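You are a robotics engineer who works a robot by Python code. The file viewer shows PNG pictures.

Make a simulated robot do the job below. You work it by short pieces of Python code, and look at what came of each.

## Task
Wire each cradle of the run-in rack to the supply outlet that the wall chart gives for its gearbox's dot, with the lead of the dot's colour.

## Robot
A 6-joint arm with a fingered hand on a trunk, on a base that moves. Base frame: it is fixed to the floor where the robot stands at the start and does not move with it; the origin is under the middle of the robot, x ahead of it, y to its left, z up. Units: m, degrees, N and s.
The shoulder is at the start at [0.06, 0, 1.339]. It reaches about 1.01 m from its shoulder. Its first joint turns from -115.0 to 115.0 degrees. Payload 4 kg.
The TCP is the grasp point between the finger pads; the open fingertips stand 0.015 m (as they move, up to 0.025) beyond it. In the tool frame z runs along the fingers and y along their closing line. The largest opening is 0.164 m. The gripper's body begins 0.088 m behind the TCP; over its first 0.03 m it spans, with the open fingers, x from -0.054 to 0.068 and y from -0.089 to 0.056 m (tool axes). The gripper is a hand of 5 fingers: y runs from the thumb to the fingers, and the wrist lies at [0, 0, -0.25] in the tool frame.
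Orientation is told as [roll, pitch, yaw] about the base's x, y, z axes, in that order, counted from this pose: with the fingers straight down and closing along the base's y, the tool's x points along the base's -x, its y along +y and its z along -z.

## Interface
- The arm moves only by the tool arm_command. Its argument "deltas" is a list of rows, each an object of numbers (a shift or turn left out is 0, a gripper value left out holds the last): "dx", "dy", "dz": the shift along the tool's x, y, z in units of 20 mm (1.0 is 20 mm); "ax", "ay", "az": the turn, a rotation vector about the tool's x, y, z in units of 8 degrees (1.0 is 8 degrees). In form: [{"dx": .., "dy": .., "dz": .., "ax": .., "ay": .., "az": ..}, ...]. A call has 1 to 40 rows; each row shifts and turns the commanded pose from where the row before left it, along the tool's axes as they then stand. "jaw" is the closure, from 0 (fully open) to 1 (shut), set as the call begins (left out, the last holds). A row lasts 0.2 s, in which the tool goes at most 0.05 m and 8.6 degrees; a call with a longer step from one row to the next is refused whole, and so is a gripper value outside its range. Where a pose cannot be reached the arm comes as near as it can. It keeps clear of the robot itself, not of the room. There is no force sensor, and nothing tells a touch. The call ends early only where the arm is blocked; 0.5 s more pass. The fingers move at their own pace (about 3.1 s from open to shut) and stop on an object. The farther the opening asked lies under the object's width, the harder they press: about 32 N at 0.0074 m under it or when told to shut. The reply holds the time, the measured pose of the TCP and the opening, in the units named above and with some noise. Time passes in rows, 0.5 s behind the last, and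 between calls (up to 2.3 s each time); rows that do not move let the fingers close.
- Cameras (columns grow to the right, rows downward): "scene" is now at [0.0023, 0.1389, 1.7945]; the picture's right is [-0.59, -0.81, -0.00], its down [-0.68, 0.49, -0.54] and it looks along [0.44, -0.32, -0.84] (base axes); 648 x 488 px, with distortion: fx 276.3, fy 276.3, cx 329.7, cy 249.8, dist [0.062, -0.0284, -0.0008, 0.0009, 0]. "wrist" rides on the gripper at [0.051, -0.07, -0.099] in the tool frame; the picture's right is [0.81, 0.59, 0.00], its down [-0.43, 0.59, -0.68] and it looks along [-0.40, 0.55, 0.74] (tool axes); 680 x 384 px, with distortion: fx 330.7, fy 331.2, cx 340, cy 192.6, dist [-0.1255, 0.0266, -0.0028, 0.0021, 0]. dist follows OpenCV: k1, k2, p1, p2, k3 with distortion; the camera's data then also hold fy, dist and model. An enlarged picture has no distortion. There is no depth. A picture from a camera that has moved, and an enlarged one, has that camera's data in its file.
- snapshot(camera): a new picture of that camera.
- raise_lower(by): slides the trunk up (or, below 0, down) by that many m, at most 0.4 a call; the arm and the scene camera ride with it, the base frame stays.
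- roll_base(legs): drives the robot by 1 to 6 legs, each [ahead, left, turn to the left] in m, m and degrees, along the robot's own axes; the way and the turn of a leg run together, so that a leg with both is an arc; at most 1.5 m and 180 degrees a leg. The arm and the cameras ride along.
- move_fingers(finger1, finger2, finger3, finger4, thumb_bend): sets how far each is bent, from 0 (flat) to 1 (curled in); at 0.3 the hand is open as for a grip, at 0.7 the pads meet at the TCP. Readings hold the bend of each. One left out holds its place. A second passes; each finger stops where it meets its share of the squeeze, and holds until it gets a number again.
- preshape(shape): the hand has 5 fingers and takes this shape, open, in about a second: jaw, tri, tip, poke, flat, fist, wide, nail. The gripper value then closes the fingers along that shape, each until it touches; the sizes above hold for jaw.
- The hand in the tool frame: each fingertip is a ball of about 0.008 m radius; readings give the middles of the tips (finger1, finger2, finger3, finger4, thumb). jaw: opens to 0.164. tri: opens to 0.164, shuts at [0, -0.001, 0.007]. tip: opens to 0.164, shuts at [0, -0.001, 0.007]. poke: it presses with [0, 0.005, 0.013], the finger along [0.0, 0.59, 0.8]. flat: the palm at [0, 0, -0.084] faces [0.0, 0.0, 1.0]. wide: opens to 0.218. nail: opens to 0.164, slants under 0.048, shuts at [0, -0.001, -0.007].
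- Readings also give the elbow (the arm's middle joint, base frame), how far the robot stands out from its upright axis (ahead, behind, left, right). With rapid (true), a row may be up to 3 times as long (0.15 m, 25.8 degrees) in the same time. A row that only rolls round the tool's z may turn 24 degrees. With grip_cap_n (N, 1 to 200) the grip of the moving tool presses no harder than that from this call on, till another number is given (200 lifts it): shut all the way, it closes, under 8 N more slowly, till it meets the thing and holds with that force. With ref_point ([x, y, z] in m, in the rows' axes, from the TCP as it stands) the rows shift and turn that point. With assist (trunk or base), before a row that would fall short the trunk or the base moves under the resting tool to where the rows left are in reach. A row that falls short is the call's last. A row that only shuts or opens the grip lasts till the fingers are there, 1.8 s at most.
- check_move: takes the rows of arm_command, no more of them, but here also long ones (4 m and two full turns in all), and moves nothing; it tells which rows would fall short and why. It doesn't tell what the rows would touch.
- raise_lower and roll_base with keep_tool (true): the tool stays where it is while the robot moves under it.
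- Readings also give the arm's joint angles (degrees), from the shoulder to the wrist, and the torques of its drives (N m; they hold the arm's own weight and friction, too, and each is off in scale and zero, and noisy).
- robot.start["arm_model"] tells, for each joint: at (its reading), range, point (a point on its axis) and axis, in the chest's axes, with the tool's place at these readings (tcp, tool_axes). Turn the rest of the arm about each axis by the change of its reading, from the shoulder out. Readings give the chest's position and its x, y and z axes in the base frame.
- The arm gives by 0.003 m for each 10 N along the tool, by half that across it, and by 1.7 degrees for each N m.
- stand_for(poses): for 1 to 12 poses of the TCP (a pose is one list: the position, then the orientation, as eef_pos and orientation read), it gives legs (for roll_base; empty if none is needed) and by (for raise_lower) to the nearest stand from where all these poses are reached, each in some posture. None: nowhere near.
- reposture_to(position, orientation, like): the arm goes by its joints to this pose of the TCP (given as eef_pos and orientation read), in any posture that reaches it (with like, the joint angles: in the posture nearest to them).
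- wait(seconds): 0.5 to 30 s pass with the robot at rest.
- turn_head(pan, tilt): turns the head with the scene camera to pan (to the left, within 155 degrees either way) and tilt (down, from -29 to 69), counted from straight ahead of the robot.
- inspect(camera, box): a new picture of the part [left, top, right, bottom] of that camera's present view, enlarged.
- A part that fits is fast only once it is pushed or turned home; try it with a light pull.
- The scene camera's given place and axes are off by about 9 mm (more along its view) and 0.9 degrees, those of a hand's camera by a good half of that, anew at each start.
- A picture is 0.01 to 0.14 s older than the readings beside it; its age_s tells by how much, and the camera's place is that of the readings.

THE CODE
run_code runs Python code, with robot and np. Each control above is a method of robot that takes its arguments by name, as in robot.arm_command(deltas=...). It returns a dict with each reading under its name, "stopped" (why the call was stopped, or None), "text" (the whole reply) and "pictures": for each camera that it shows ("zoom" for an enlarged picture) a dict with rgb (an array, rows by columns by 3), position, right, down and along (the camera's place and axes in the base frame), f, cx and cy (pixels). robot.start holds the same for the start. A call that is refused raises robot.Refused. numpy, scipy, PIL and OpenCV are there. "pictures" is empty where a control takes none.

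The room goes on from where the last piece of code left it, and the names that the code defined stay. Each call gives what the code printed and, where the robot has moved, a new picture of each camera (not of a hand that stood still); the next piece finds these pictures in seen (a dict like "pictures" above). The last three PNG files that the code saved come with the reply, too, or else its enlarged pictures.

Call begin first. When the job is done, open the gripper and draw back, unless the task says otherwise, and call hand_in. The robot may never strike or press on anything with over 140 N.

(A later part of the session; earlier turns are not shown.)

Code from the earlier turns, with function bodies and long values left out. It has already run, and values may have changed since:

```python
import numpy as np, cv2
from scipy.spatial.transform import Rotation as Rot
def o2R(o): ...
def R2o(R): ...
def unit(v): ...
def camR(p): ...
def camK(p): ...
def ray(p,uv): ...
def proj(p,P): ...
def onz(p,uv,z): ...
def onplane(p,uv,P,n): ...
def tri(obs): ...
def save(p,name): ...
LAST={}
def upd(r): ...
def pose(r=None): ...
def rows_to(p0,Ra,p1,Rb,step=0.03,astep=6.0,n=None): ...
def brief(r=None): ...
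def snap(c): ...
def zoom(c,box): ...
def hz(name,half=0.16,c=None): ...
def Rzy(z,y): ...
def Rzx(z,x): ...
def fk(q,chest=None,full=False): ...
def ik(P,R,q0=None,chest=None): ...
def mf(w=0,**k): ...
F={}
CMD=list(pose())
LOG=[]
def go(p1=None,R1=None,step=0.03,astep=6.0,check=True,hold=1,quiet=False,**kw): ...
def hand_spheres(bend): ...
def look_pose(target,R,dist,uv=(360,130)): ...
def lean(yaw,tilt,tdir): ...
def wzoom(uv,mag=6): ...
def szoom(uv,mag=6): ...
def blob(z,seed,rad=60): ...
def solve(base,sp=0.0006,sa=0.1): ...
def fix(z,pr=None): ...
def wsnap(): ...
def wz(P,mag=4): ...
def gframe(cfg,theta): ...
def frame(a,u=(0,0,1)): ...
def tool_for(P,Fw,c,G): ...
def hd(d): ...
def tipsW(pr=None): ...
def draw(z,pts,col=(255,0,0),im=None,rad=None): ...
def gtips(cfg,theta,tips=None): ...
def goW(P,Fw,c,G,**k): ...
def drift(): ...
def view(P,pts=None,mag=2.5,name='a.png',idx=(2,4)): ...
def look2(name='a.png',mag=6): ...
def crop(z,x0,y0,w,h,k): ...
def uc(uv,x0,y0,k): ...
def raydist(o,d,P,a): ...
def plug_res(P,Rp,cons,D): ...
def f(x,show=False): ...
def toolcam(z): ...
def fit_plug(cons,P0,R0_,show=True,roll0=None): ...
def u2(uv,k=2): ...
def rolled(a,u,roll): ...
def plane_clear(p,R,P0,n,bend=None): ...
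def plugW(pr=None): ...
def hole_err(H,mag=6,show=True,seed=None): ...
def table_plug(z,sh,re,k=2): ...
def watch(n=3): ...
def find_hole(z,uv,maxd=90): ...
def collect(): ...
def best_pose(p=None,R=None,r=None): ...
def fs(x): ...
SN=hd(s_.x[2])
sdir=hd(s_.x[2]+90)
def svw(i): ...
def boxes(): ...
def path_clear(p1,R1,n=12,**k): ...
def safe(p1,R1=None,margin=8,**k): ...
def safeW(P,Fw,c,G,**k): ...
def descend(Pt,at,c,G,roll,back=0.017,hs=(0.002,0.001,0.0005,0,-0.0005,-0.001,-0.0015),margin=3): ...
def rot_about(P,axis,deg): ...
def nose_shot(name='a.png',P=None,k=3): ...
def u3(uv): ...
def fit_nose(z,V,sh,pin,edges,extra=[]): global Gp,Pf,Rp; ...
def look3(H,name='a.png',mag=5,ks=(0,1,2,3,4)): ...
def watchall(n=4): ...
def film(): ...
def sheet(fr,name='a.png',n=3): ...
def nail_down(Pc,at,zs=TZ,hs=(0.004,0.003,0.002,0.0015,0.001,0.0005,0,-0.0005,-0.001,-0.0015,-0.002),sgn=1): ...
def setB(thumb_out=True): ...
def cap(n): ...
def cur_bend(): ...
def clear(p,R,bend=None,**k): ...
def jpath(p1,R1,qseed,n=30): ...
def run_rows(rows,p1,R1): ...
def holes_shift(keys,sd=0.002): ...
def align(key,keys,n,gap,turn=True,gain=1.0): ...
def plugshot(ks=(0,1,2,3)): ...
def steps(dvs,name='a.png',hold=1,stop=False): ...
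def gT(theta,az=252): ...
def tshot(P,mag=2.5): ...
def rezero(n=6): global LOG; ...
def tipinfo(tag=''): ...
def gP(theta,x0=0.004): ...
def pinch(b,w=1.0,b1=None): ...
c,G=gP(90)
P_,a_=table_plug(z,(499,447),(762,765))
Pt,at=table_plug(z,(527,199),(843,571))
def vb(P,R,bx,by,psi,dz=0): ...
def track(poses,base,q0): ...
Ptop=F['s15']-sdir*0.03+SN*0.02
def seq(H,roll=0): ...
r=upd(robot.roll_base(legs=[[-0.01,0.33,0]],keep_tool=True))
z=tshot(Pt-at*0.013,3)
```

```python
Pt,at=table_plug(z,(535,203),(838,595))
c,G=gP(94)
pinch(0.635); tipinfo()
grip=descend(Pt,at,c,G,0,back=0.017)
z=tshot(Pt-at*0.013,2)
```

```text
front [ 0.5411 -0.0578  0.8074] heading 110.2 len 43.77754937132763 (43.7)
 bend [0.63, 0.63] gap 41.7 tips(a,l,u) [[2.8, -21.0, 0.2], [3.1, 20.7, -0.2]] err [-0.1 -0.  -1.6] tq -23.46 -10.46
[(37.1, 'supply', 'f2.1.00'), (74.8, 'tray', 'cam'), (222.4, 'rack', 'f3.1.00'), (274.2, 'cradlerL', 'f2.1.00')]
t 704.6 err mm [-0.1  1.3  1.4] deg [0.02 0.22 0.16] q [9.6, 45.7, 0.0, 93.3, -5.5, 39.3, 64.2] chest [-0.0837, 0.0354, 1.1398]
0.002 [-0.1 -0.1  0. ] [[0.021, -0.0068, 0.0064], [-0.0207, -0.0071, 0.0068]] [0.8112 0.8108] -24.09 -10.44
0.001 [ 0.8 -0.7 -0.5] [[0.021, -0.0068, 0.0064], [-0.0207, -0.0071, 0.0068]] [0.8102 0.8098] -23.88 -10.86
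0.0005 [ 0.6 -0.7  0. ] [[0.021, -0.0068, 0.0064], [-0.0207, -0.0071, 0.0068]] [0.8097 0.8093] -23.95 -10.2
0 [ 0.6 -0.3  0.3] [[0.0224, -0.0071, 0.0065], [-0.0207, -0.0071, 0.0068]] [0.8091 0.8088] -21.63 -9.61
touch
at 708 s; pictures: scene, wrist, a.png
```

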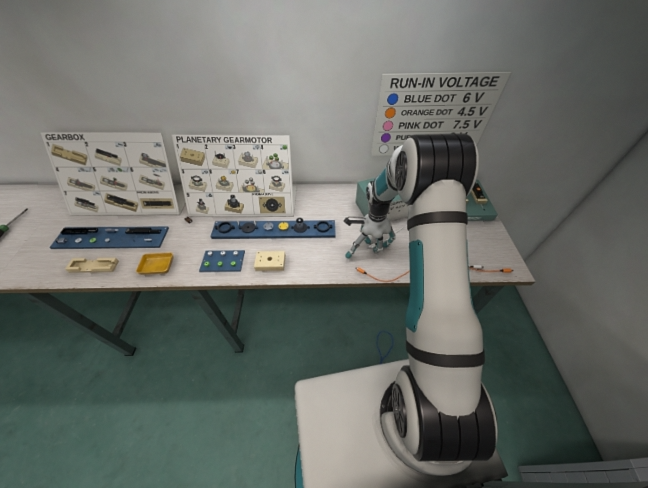

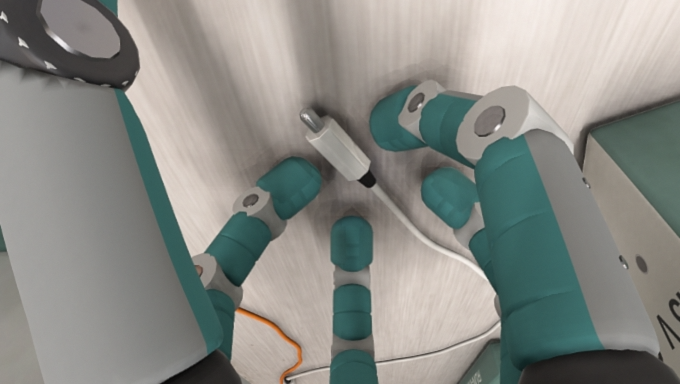

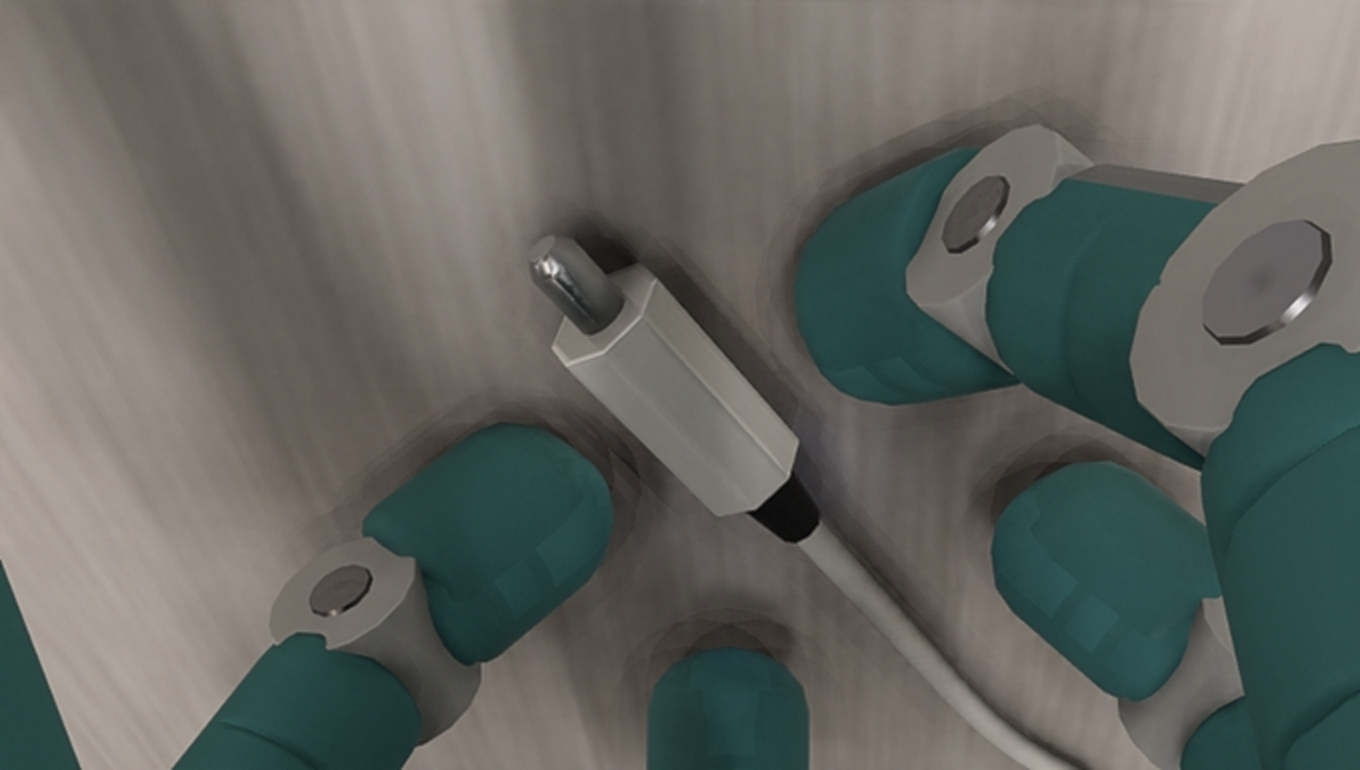

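```python
Pf=c+G[:,0]*0.017-G[:,2]*0.0016; Rp=G.copy(); Gp=G.copy()
zc=toolcam(snap('wrist')); u0=proj(zc,c+G[:,0]*0.003); BOX=[int(u0[0]-85),int(u0[1]-55),int(u0[0]+85),int(u0[1]+55)]
def sh(): return film()['rgb']
def sheet2(fr,name='a.png',n=3,w=520):
    ims=[cv2.resize(f,(w,int(w*f.shape[0]/f.shape[1])),interpolation=cv2.INTER_AREA) for f in fr]
    while len(ims)%n: ims.append(np.zeros_like(ims[0]))
    save(np.vstack([np.hstack(ims[i:i+n]) for i in range(0,len(ims),n)]),name)
fr=[]
for b in (0.66,0.68,0.70):
    pinch(b,0.5); tipinfo(b); fr.append(sh())
for dz in (0.003,0.005,0.01):
    go(CMD[0]+[0,0,dz],step=0.003,quiet=True); tipinfo(dz); fr.append(sh())
sheet2(fr)
```

```text
0.66 bend [0.65, 0.65] gap 34.1 tips(a,l,u) [[1.8, -17.2, -0.4], [2.1, 16.9, -0.3]] err [-0.  -0.9  1.1] tq -22.78 -9.29
0.68 bend [0.68, 0.67] gap 22.4 tips(a,l,u) [[-1.0, -9.4, -0.0], [-5.9, 13.0, -0.4]] err [ 0.9 -0.7  0. ] tq -22.94 -9.64
0.7 bend [0.66, 0.67] gap 23.0 tips(a,l,u) [[0.1, -11.9, -1.9], [-0.0, 11.1, -2.0]] err [ 0.7 -1.4  2.5] tq -19.59 -7.71
0.003 bend [0.66, 0.67] gap 21.7 tips(a,l,u) [[-1.4, -12.0, -2.7], [2.3, 9.7, -2.6]] err [0.5 0.3 0.6] tq -23.21 -8.65
0.005 bend [0.66, 0.67] gap 24.1 tips(a,l,u) [[-2.0, -13.9, -3.1], [2.9, 10.2, -0.1]] err [0.6 0.3 1.1] tq -23.52 -10.08
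0.01 bend [0.66, 0.67] gap 24.1 tips(a,l,u) [[-2.0, -13.9, -3.1], [2.9, 10.2, -0.1]] err [-0.4 -0.4  0. ] tq -24.07 -10.31
at 717 s; pictures: scene, wrist, a.png
```

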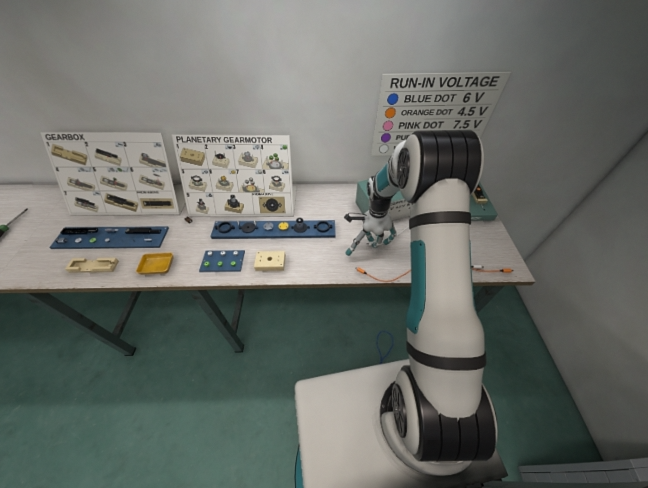

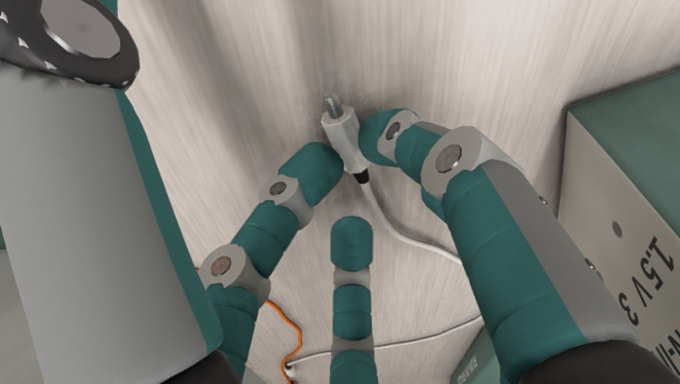

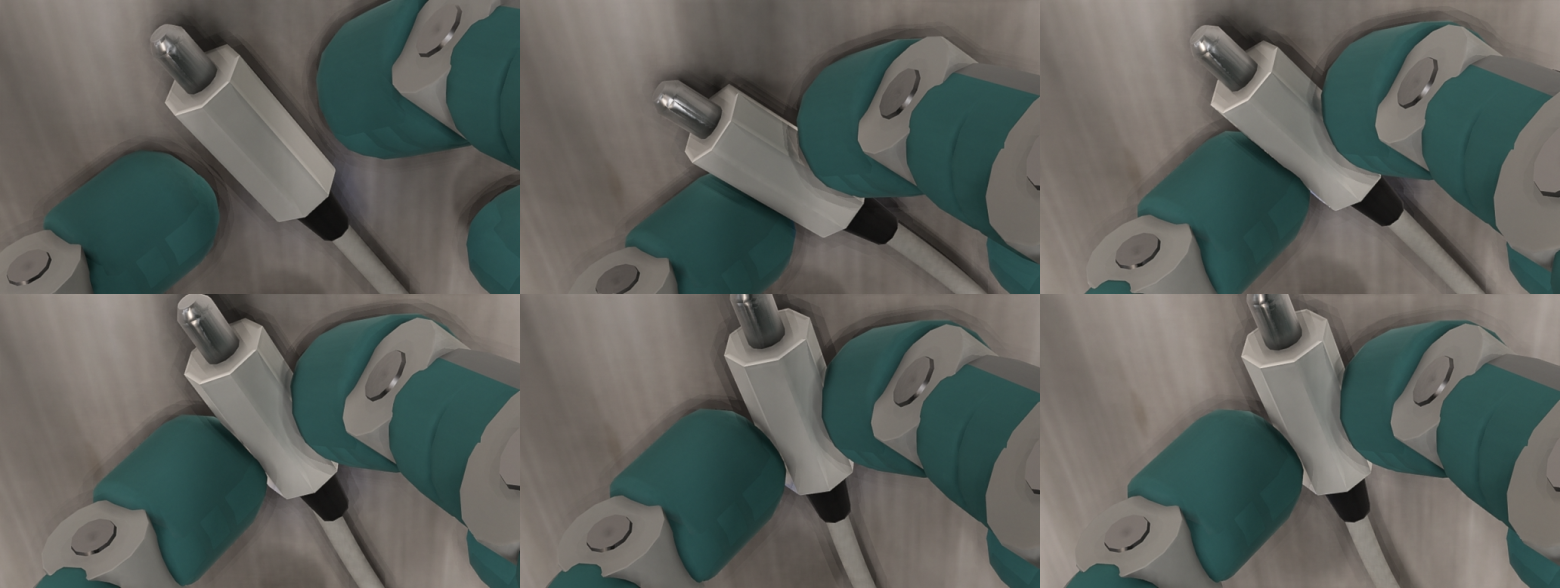

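```python
fr=[]
for i in range(3):
    upd(robot.wait(seconds=2)); tipinfo(); fr.append(sh())
sheet2(fr,'b.png')
z=nose_shot('a.png',c+G[:,0]*0.008)
```

```text
bend [0.66, 0.67] gap 24.1 tips(a,l,u) [[-2.0, -13.9, -3.1], [2.9, 10.2, -0.1]] err [-0.4 -0.4 -0.1] tq -23.64 -10.89
 bend [0.66, 0.67] gap 24.1 tips(a,l,u) [[-2.0, -13.9, -3.1], [2.9, 10.2, -0.1]] err [-0.4 -0.4 -0.1] tq -23.9 -10.93
 bend [0.66, 0.67] gap 24.1 tips(a,l,u) [[-2.0, -13.9, -3.1], [2.9, 10.2, -0.1]] err [-0.4 -0.4 -0.1] tq -23.64 -10.81
at 723 s; pictures: scene, wrist, b.png, a.png
```

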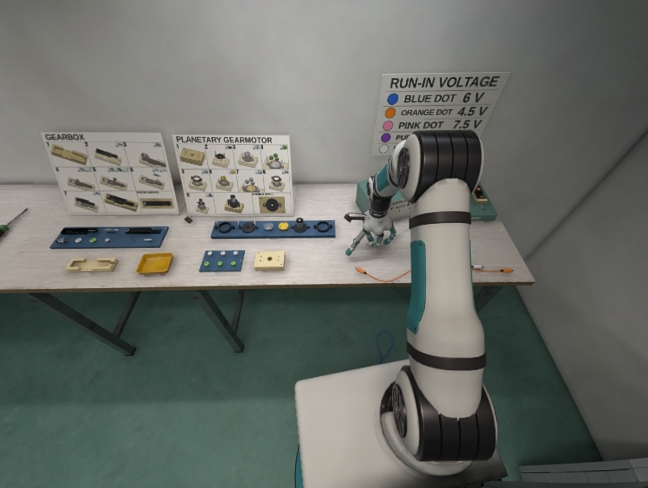

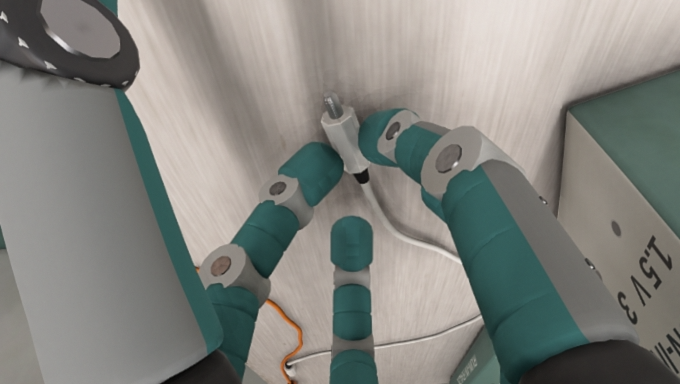

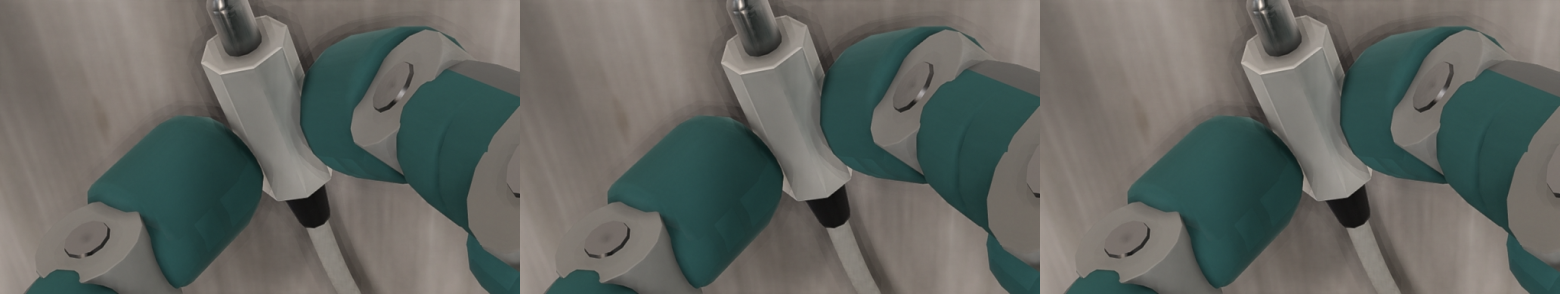

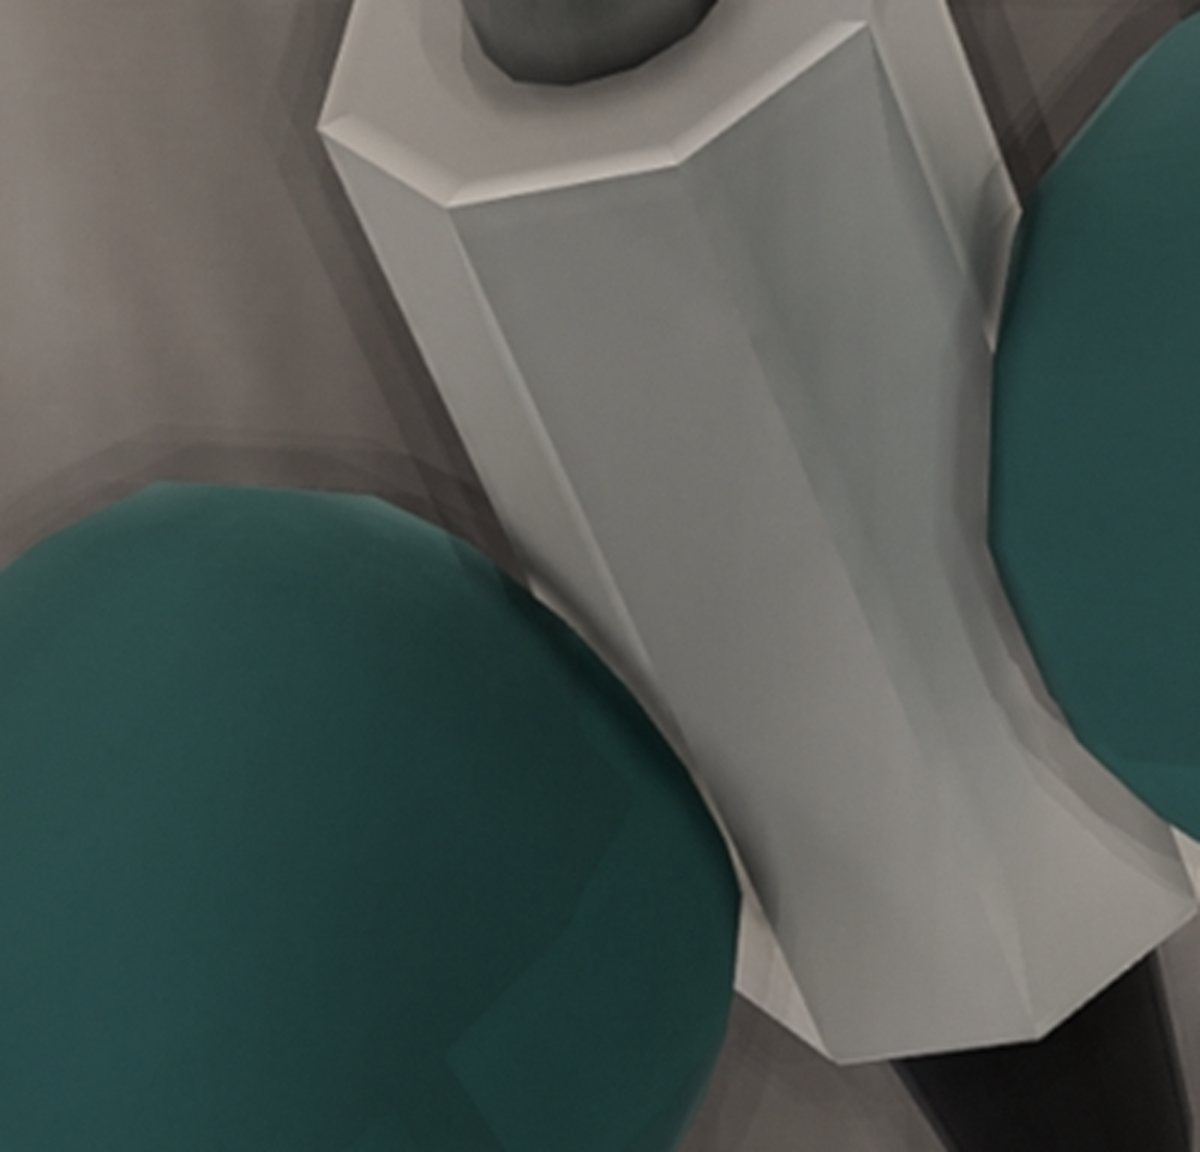

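```python
c,G=gP(90)
def gpt(pr=None):
    p,R=pr or CMD; return p+R@c
BOX=[int(u0[0]-105),int(u0[1]-70),int(u0[0]+105),int(u0[1]+70)]
fr=[]
g=gpt()
safeW(np.array([g[0],g[1],0.88]),frame(hd(90)),c,G,step=0.01,astep=3,quiet=True); tipinfo(); fr.append(sh())
mf(0,f2=0.45,f3=0.45); tipinfo()
safeW(np.array([0.56,-0.10,0.94]),frame(hd(50)),c,G,step=0.01,astep=3,quiet=True); tipinfo(); fr.append(sh())
Ptop=F['s15']-sdir*0.04+SN*0.02; Ptop[2]=0.922
safeW(Ptop+[0,0,0.025],frame(SN),c,G,step=0.01,astep=3,hold=2); tipinfo(); fr.append(sh())
sheet2(fr)
```

```text
bend [0.66, 0.67] gap 24.1 tips(a,l,u) [[-1.8, -13.9, -3.2], [2.9, 10.2, 0.1]] err [ 0.3 -0.4 -0.7] tq -23.08 -11.74
{'f2': 0.45, 'f3': 0.45} -> [0.66, 0.45, 0.45, 0.68, 0.29] [[0.0138, -0.0007, 0.009], [0.0344, 0.0476, 0.0072], [-0.035, 0.0472, 0.0061], [-0.0098, -0.0064, 0.0078], [-0.0003, -0.1148, -0.0072]] 0.0992
 bend [0.66, 0.68] gap 23.6 tips(a,l,u) [[-3.3, -13.8, -2.2], [2.4, 9.8, -1.0]] err [ 0.3 -0.4 -0.9] tq -23.54 -11.25
 bend [0.66, 0.68] gap 23.6 tips(a,l,u) [[-3.3, -13.8, -2.2], [2.4, 9.8, -1.0]] err [-0.6  1.2 -0.4] tq -22.83 -11.88
t 732.7 err mm [-0.8  1.  -0.2] deg [ 0.1   0.01 -0.11] q [15.4, 58.4, 0.0, 49.3, 0.1, 72.2, 156.0] chest [-0.0831, 0.0347, 1.1396]
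 bend [0.66, 0.68] gap 23.6 tips(a,l,u) [[-3.3, -13.8, -2.2], [2.4, 9.8, -1.0]] err [-0.8  1.  -0.2] tq -28.79 -13.24
at 733 s; pictures: scene, wrist, a.png
```

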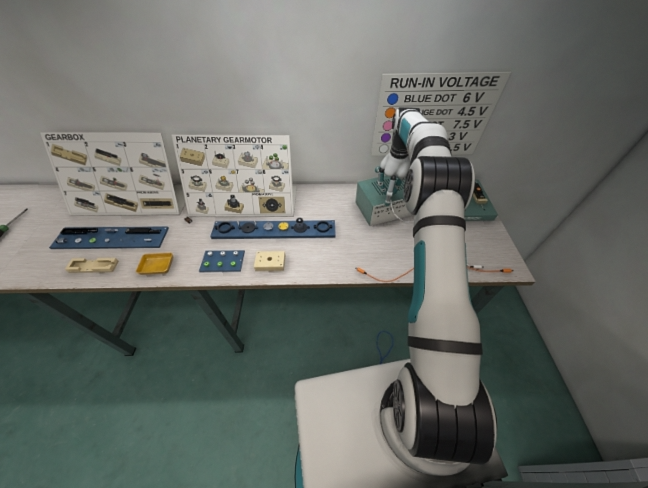

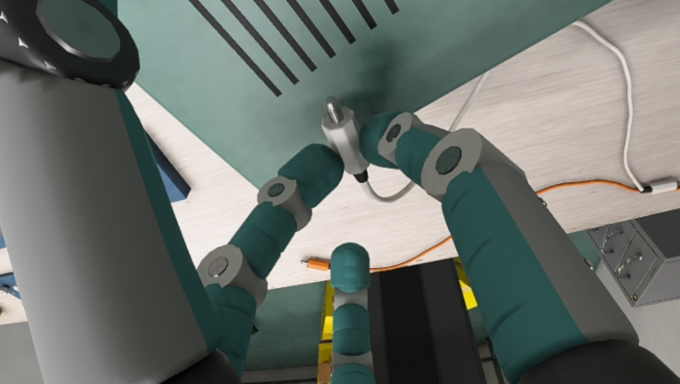

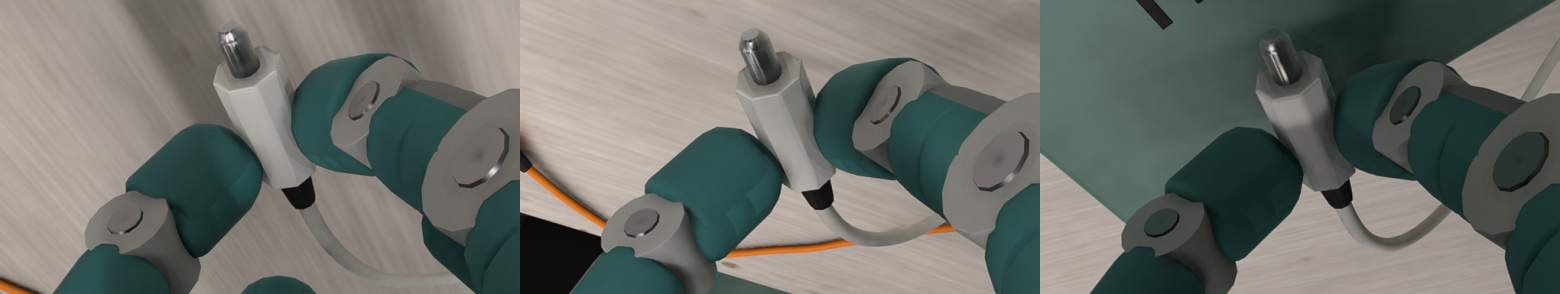

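```python
go(hold=2,quiet=True)
w=wsnap()
E=[np.r_[(F['s15']-sdir*s)[:2],0.914] for s in np.arange(-0.03,0.2,0.01)]+[np.r_[(F['s15']+sdir*0.03+SN*s)[:2],0.914] for s in np.arange(0,0.14,0.01)]
im=draw(w,E+[np.r_[gpt()[:2],0.914]],(255,0,0))
save(cv2.resize(im,None,fx=2,fy=2,interpolation=cv2.INTER_CUBIC),'b.png')
z=nose_shot('a.png',c+G[:,0]*0.016+G[:,2]*0.006)
```

```text
at 733 s; pictures: scene, wrist, b.png, a.png
```

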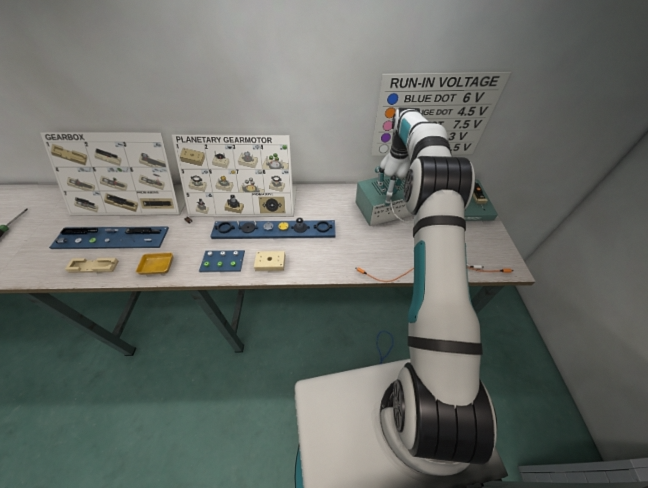

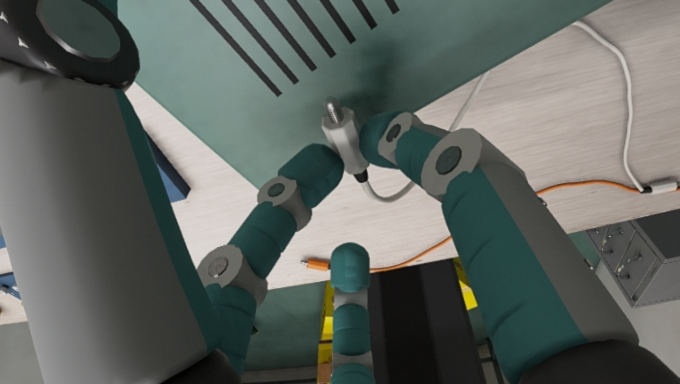

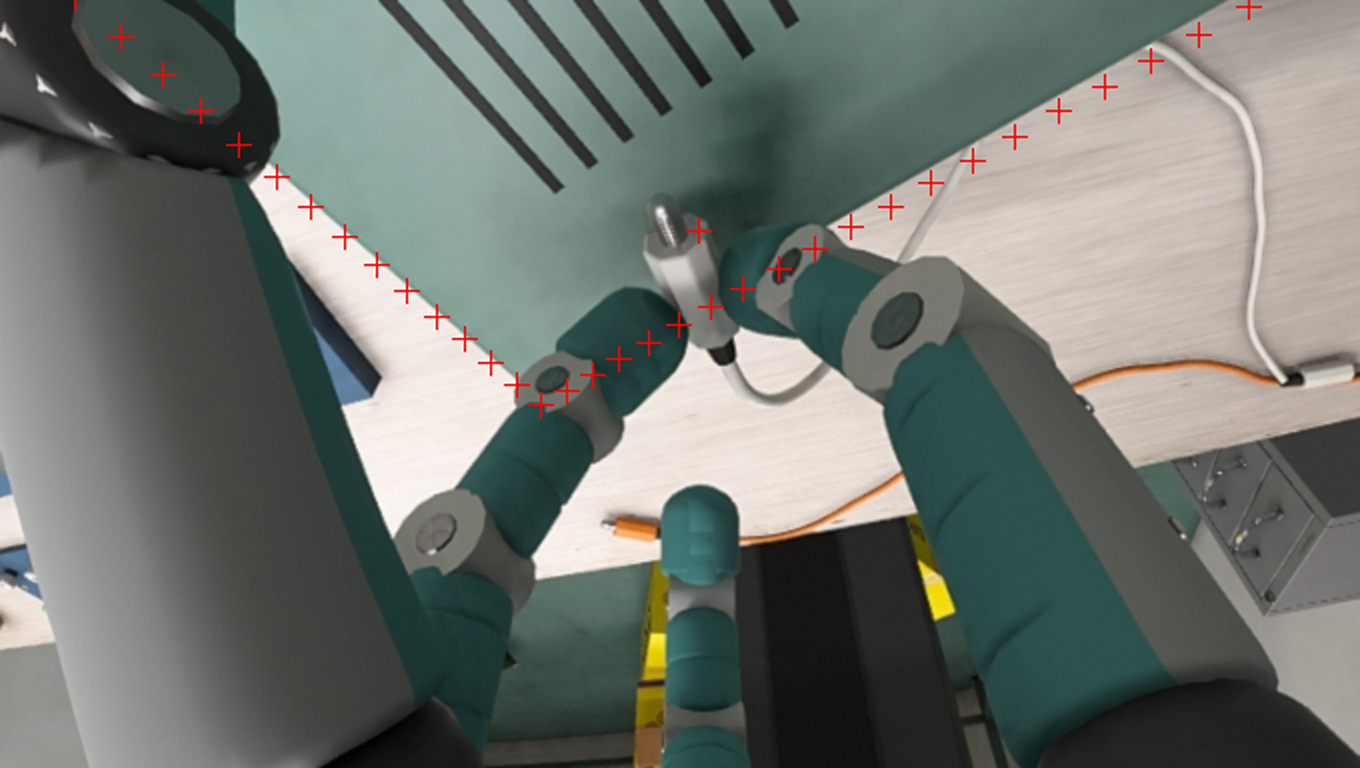

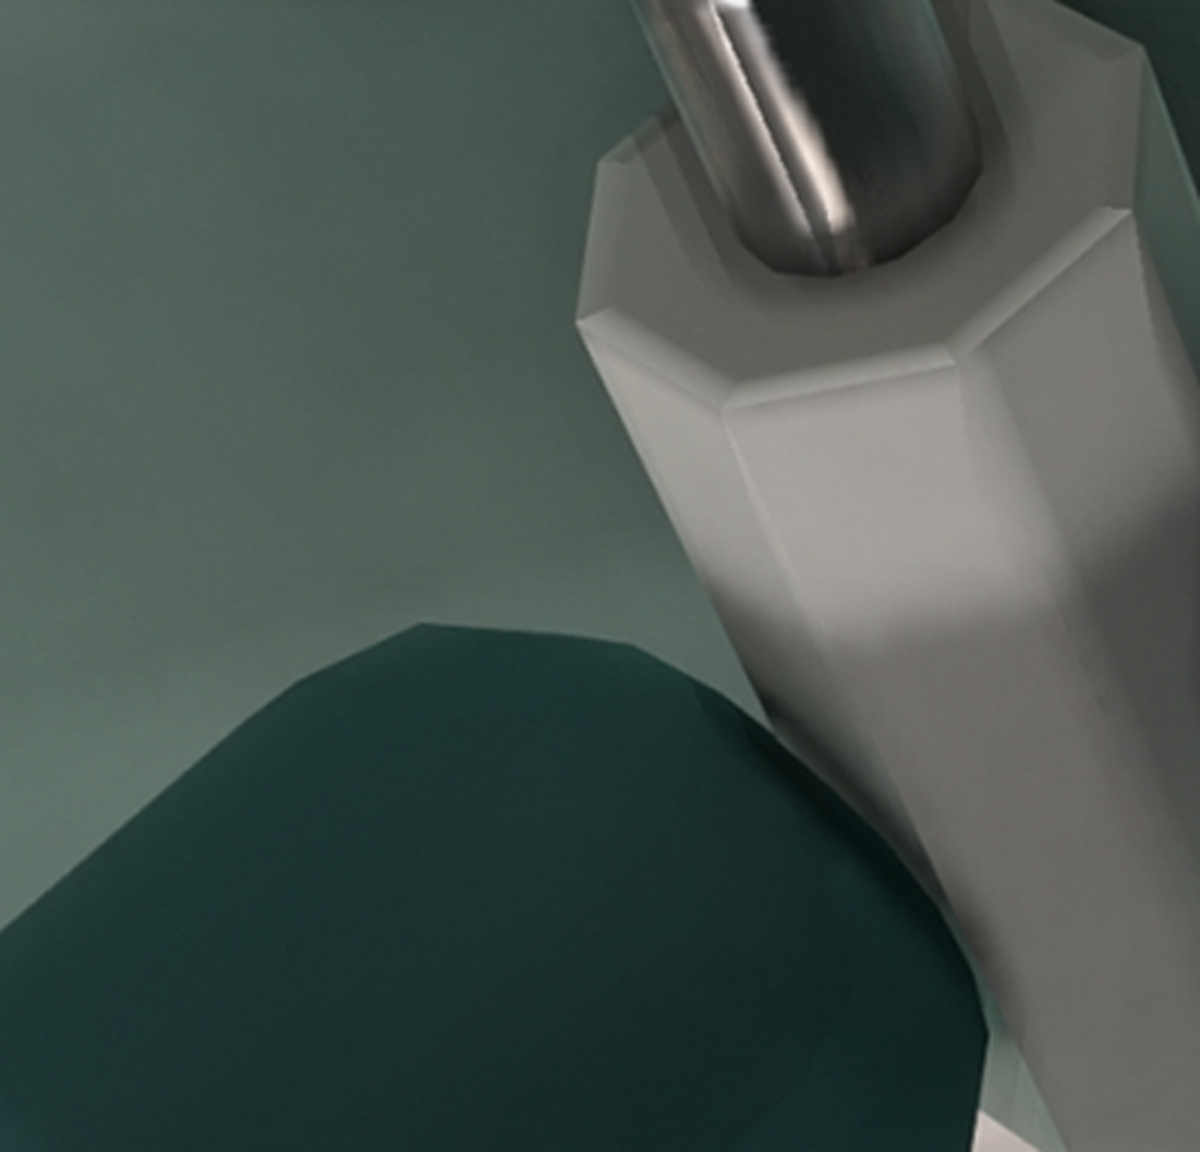

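```python
mf(0,f2=0.38,f3=0.38)
Ptop=F['s15']-sdir*0.04+SN*0.025; Ptop[2]=0.922
fr=[]
for h in (0.018,0.012,0.008,0.005,0.003,0.002):
    goW(Ptop+[0,0,h],frame(SN),c,G,step=0.002,hold=2,quiet=True,check=False); tipinfo(h); fr.append(sh())
sheet2(fr)
```

```text
{'f2': 0.38, 'f3': 0.38} -> [0.66, 0.38, 0.38, 0.68, 0.29] [[0.0138, -0.0007, 0.009], [0.0434, 0.0595, 0.007], [-0.0433, 0.0595, 0.0072], [-0.0098, -0.0064, 0.0078], [-0.0003, -0.1148, -0.0072]] 0.0999
0.018 bend [0.66, 0.68] gap 23.6 tips(a,l,u) [[-3.3, -13.8, -2.2], [2.4, 9.8, -1.0]] err [ 0.6  0.8 -2. ] tq -28.74 -13.96
0.012 bend [0.66, 0.68] gap 23.6 tips(a,l,u) [[-3.3, -13.8, -2.2], [2.4, 9.8, -1.0]] err [ 0.3  1.3 -0.7] tq -29.88 -13.68
0.008 bend [0.66, 0.68] gap 23.6 tips(a,l,u) [[-3.3, -13.8, -2.2], [2.4, 9.8, -1.0]] err [-0.8  0.7  0.2] tq -28.79 -14.24
0.005 bend [0.66, 0.68] gap 23.6 tips(a,l,u) [[-3.3, -13.8, -2.2], [2.4, 9.8, -1.0]] err [-0.3 -0.8 -1.3] tq -29.94 -13.5
0.003 bend [0.66, 0.68] gap 23.3 tips(a,l,u) [[-3.3, -13.8, -2.2], [2.1, 9.5, -0.4]] err [-0.1 -0.2 -0.1] tq -26.63 -12.83
0.002 bend [0.66, 0.68] gap 23.0 tips(a,l,u) [[-4.0, -13.5, -1.9], [2.1, 9.5, -0.4]] err [ 0.2 -0.1  0.6] tq -26.28 -11.72
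at 741 s; pictures: scene, wrist, a.png
```

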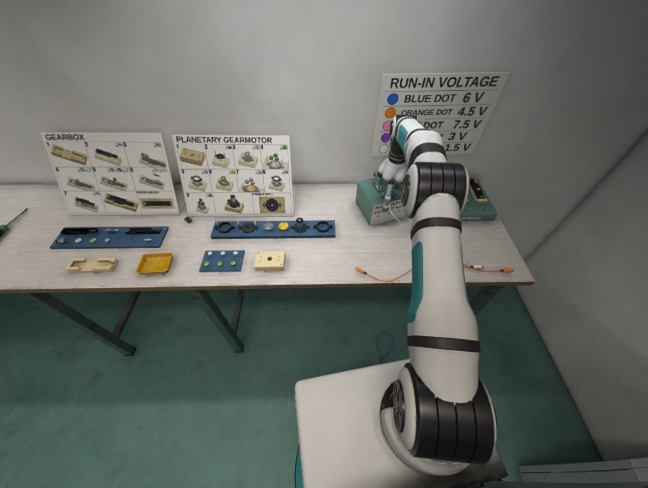

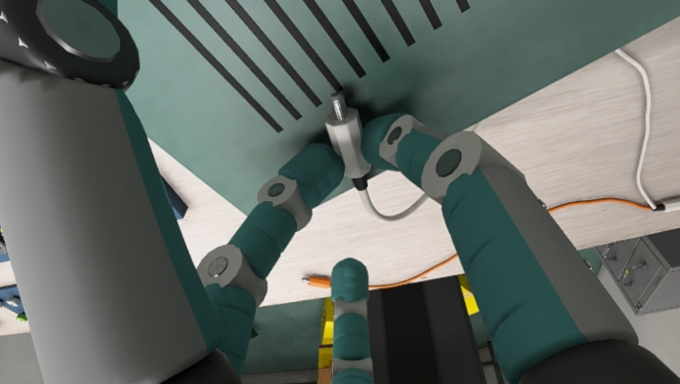

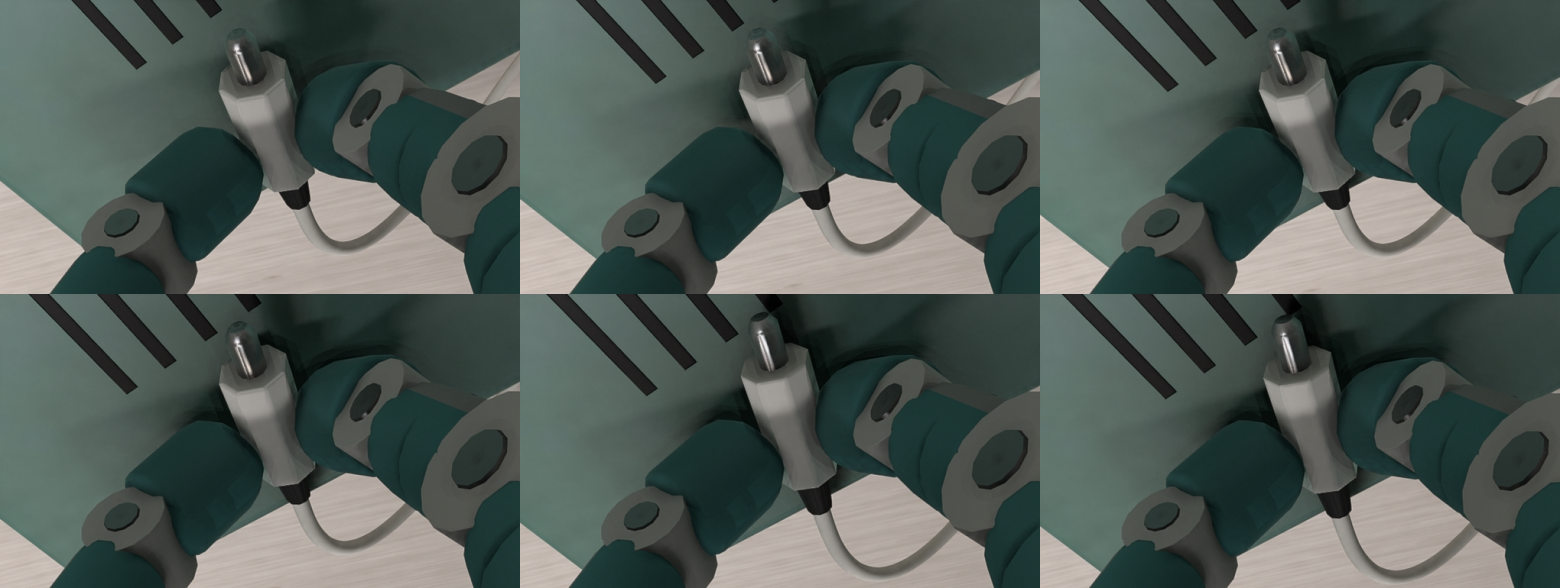

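```python
def tilt_pinch(deg,dz=0):
    T=np.array(LAST['fingertips'])[[0,3]]@CMD[1].T+CMD[0]; m=T.mean(0)
    ax=unit(T[0]-T[1]); ax[2]=0; ax=unit(unit(ax)+0.6*unit(np.r_[CMD[1][:2,0],0]))
    p1,R1=rot_about(m,ax,deg)
    if (R1[:,2]@(-CMD[1][:,1]))<0: p1,R1=rot_about(m,ax,-deg)
    return p1+[0,0,dz],R1
fr=[]
for i in range(3):
    p1,R1=tilt_pinch(7)
    print(clear(p1,R1)[:2])
    go(p1,R1,step=0.003,astep=2,hold=2,quiet=True,check=False); tipinfo(i); fr.append(sh())
    print((np.array(LAST['fingertips'])@CMD[1].T+CMD[0])[:,2], np.degrees(np.arccos(-CMD[1][2,2])))
sheet2(fr)
```

```text
[(0.6, 'supply', 'f4.3.00'), (93.4, 'wall', 'th.3.00')]
0 bend [0.67, 0.68] gap 22.3 tips(a,l,u) [[-5.2, -11.6, -2.8], [1.8, 10.7, 1.3]] err [ 0.4 -0.8  0.8] tq -25.62 -12.49
[0.9209 0.9171 0.9169 0.9254 0.9513] 7.000000000000024
[(0.5, 'supply', 'f4.3.00'), (97.7, 'wall', 'th.3.00')]
1 bend [0.68, 0.69] gap 22.1 tips(a,l,u) [[-5.4, -12.0, -2.4], [2.2, 10.1, 0.4]] err [ 0.1 -2.5  2.2] tq -23.03 -11.21
[0.9211 0.9107 0.9087 0.9247 0.9642] 13.999623006346404
[(0.3, 'supply', 'f4.3.00'), (90.3, 'table', 'f3.3.00')]
2 bend [0.68, 0.69] gap 22.2 tips(a,l,u) [[-6.8, -10.6, -1.7], [1.1, 11.6, 2.7]] err [ 0.8 -2.5  2.6] tq -22.69 -10.4
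[0.921  0.9045 0.9005 0.9265 0.9765] 20.99880722570006
at 745 s; pictures: scene, wrist, a.png
```

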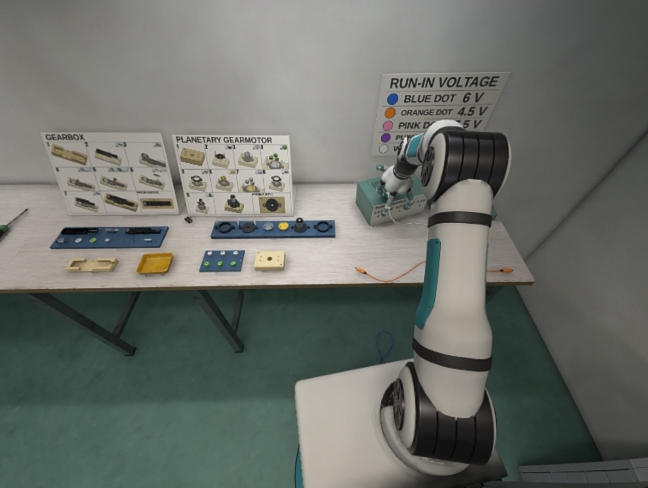

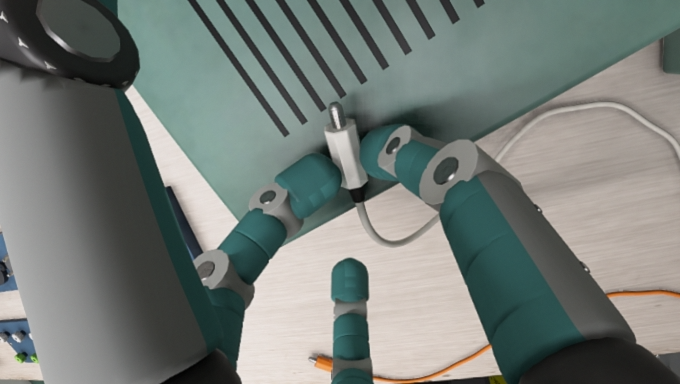

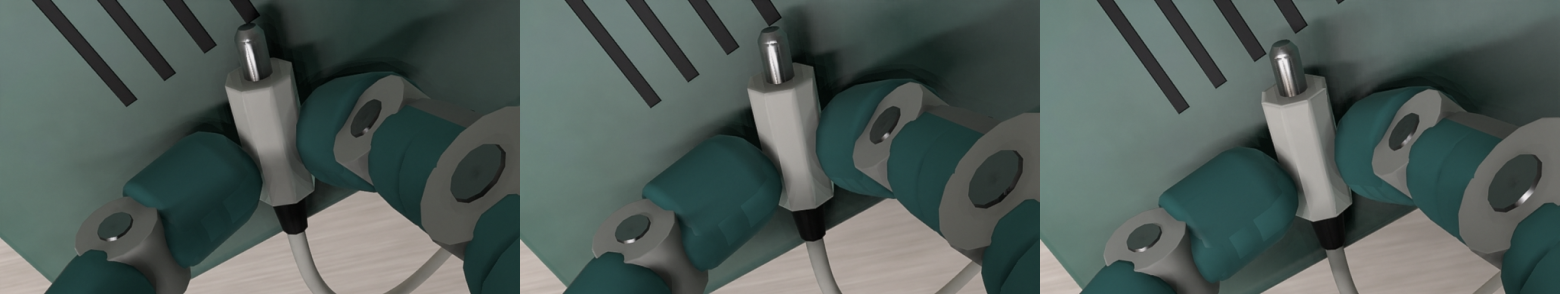

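```python
fr=[]
for n in (10,6,4):
    cap(n); upd(robot.wait(seconds=0.5)); tipinfo(n); fr.append(sh())
sheet2(fr)
```

```text
10 bend [0.69, 0.69] gap 23.8 tips(a,l,u) [[-4.9, -9.8, -1.4], [1.2, 14.0, 3.6]] err [ 1.  -0.2  0.8] tq -22.32 -11.29
6 bend [0.69, 0.7] gap 23.7 tips(a,l,u) [[-7.5, -9.3, -1.4], [0.6, 14.4, 7.0]] err [1.4 0.1 0.7] tq -23.2 -10.8
4 bend [0.69, 0.71] gap 22.7 tips(a,l,u) [[-7.5, -9.3, -1.4], [0.5, 13.4, 6.8]] err [1.3 0.2 1. ] tq -22.8 -9.84
at 749 s; pictures: scene, wrist, a.png
```

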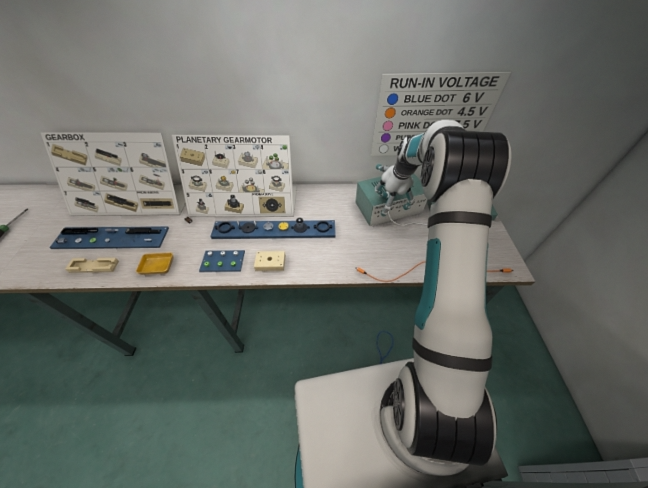

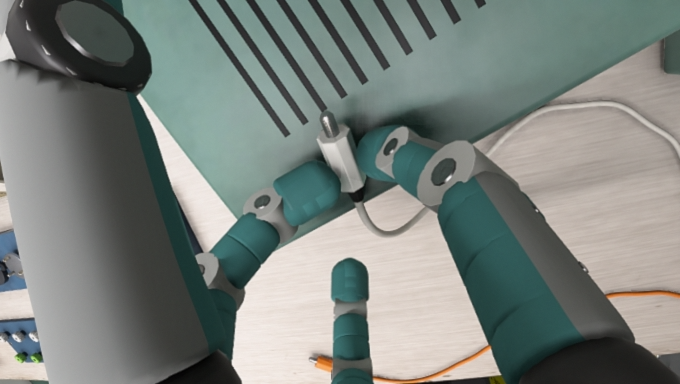

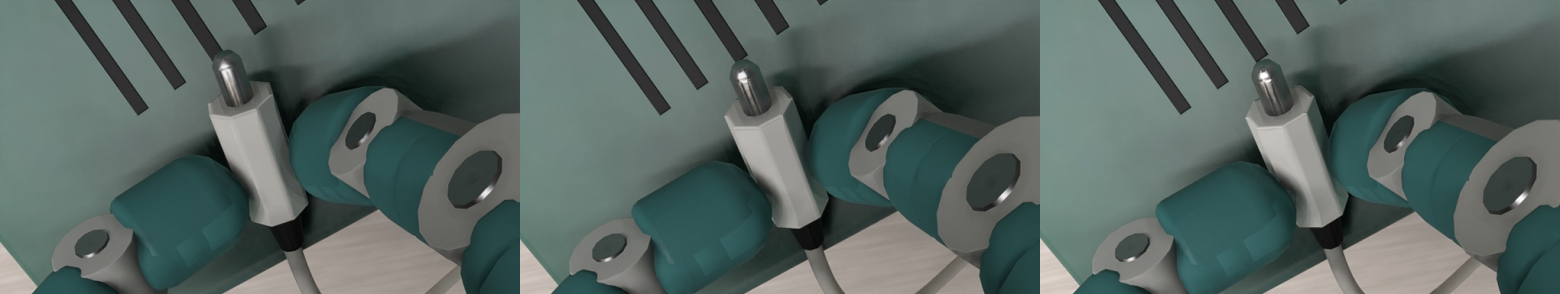

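```python
fr=[]
cap(10)
for b in (0.675,0.66,0.64):
    pinch(b,0.5); tipinfo(b); fr.append(sh())
sheet2(fr)
print((np.array(LAST['fingertips'])@CMD[1].T+CMD[0])[:,2])
```

```text
0.675 bend [0.69, 0.67] gap 28.0 tips(a,l,u) [[-5.2, -10.4, 0.1], [2.1, 17.6, 4.8]] err [ 1.1 -0.6 -0.3] tq -24.79 -12.04
0.66 bend [0.66, 0.67] gap 28.7 tips(a,l,u) [[-2.7, -14.8, -0.2], [-0.4, 13.9, 2.1]] err [ 0.9 -0.5 -0.9] tq -25.13 -12.62
0.64 bend [0.64, 0.64] gap 38.1 tips(a,l,u) [[2.1, -18.7, 0.8], [1.3, 19.4, 0.4]] err [ 1.  -0.5 -0.8] tq -25.27 -12.55
[0.927  0.9045 0.9005 0.924  0.977 ]
at 755 s; pictures: scene, wrist, a.png
```

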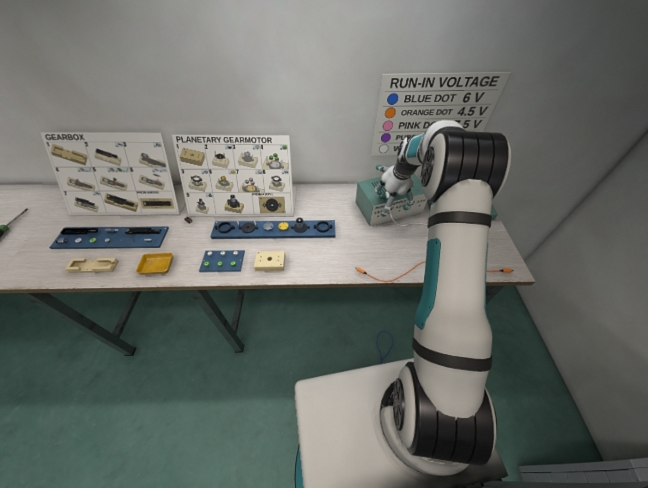

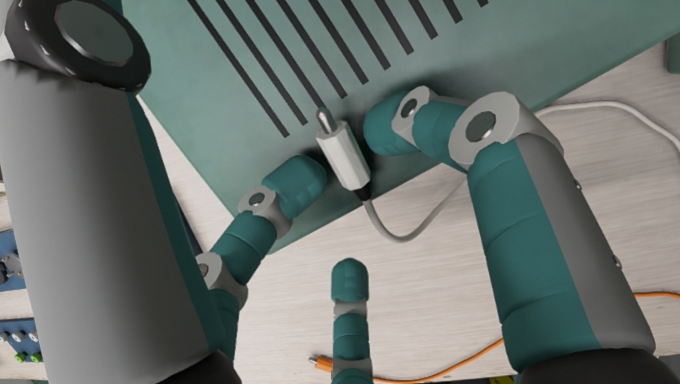

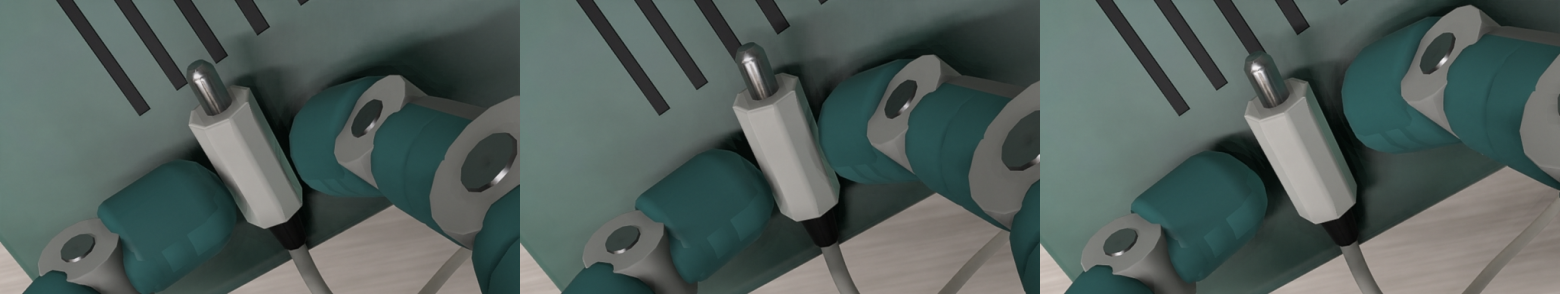

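```python
go(hold=2,quiet=True)
g=gpt(); z1=tshot(g+SN*0.005,4); import shutil; shutil.copy('a.png','b.png')
pinch(0.6,0.3); mf(0,f2=0.25,f3=0.25)
go(CMD[0]+[0,0,0.02],step=0.005,quiet=True)
c,G=gP(40)
safeW(g+[0,0,0.02]-SN*0.005,frame(hd(2)),c,G,step=0.01,astep=3,hold=3,margin=4); print(clear(*CMD))
go(hold=2,quiet=True);go(hold=2,quiet=True)
z2=tshot(g+SN*0.005,4)
```

```text
Traceback (most recent call last):
  File "code105", line 4, in <module>
    pinch(0.6,0.3); mf(0,f2=0.25,f3=0.25)
    ~~~~~^^^^^^^^^
  File "code92", line 9, in pinch
    if w: upd(robot.wait(seconds=w))
              ~~~~~~~~~~^^^^^^^^^^^
Refused: 0.3 is not a number from 0.5 to 30
at 757 s; pictures: scene, wrist, a.png, b.png
```

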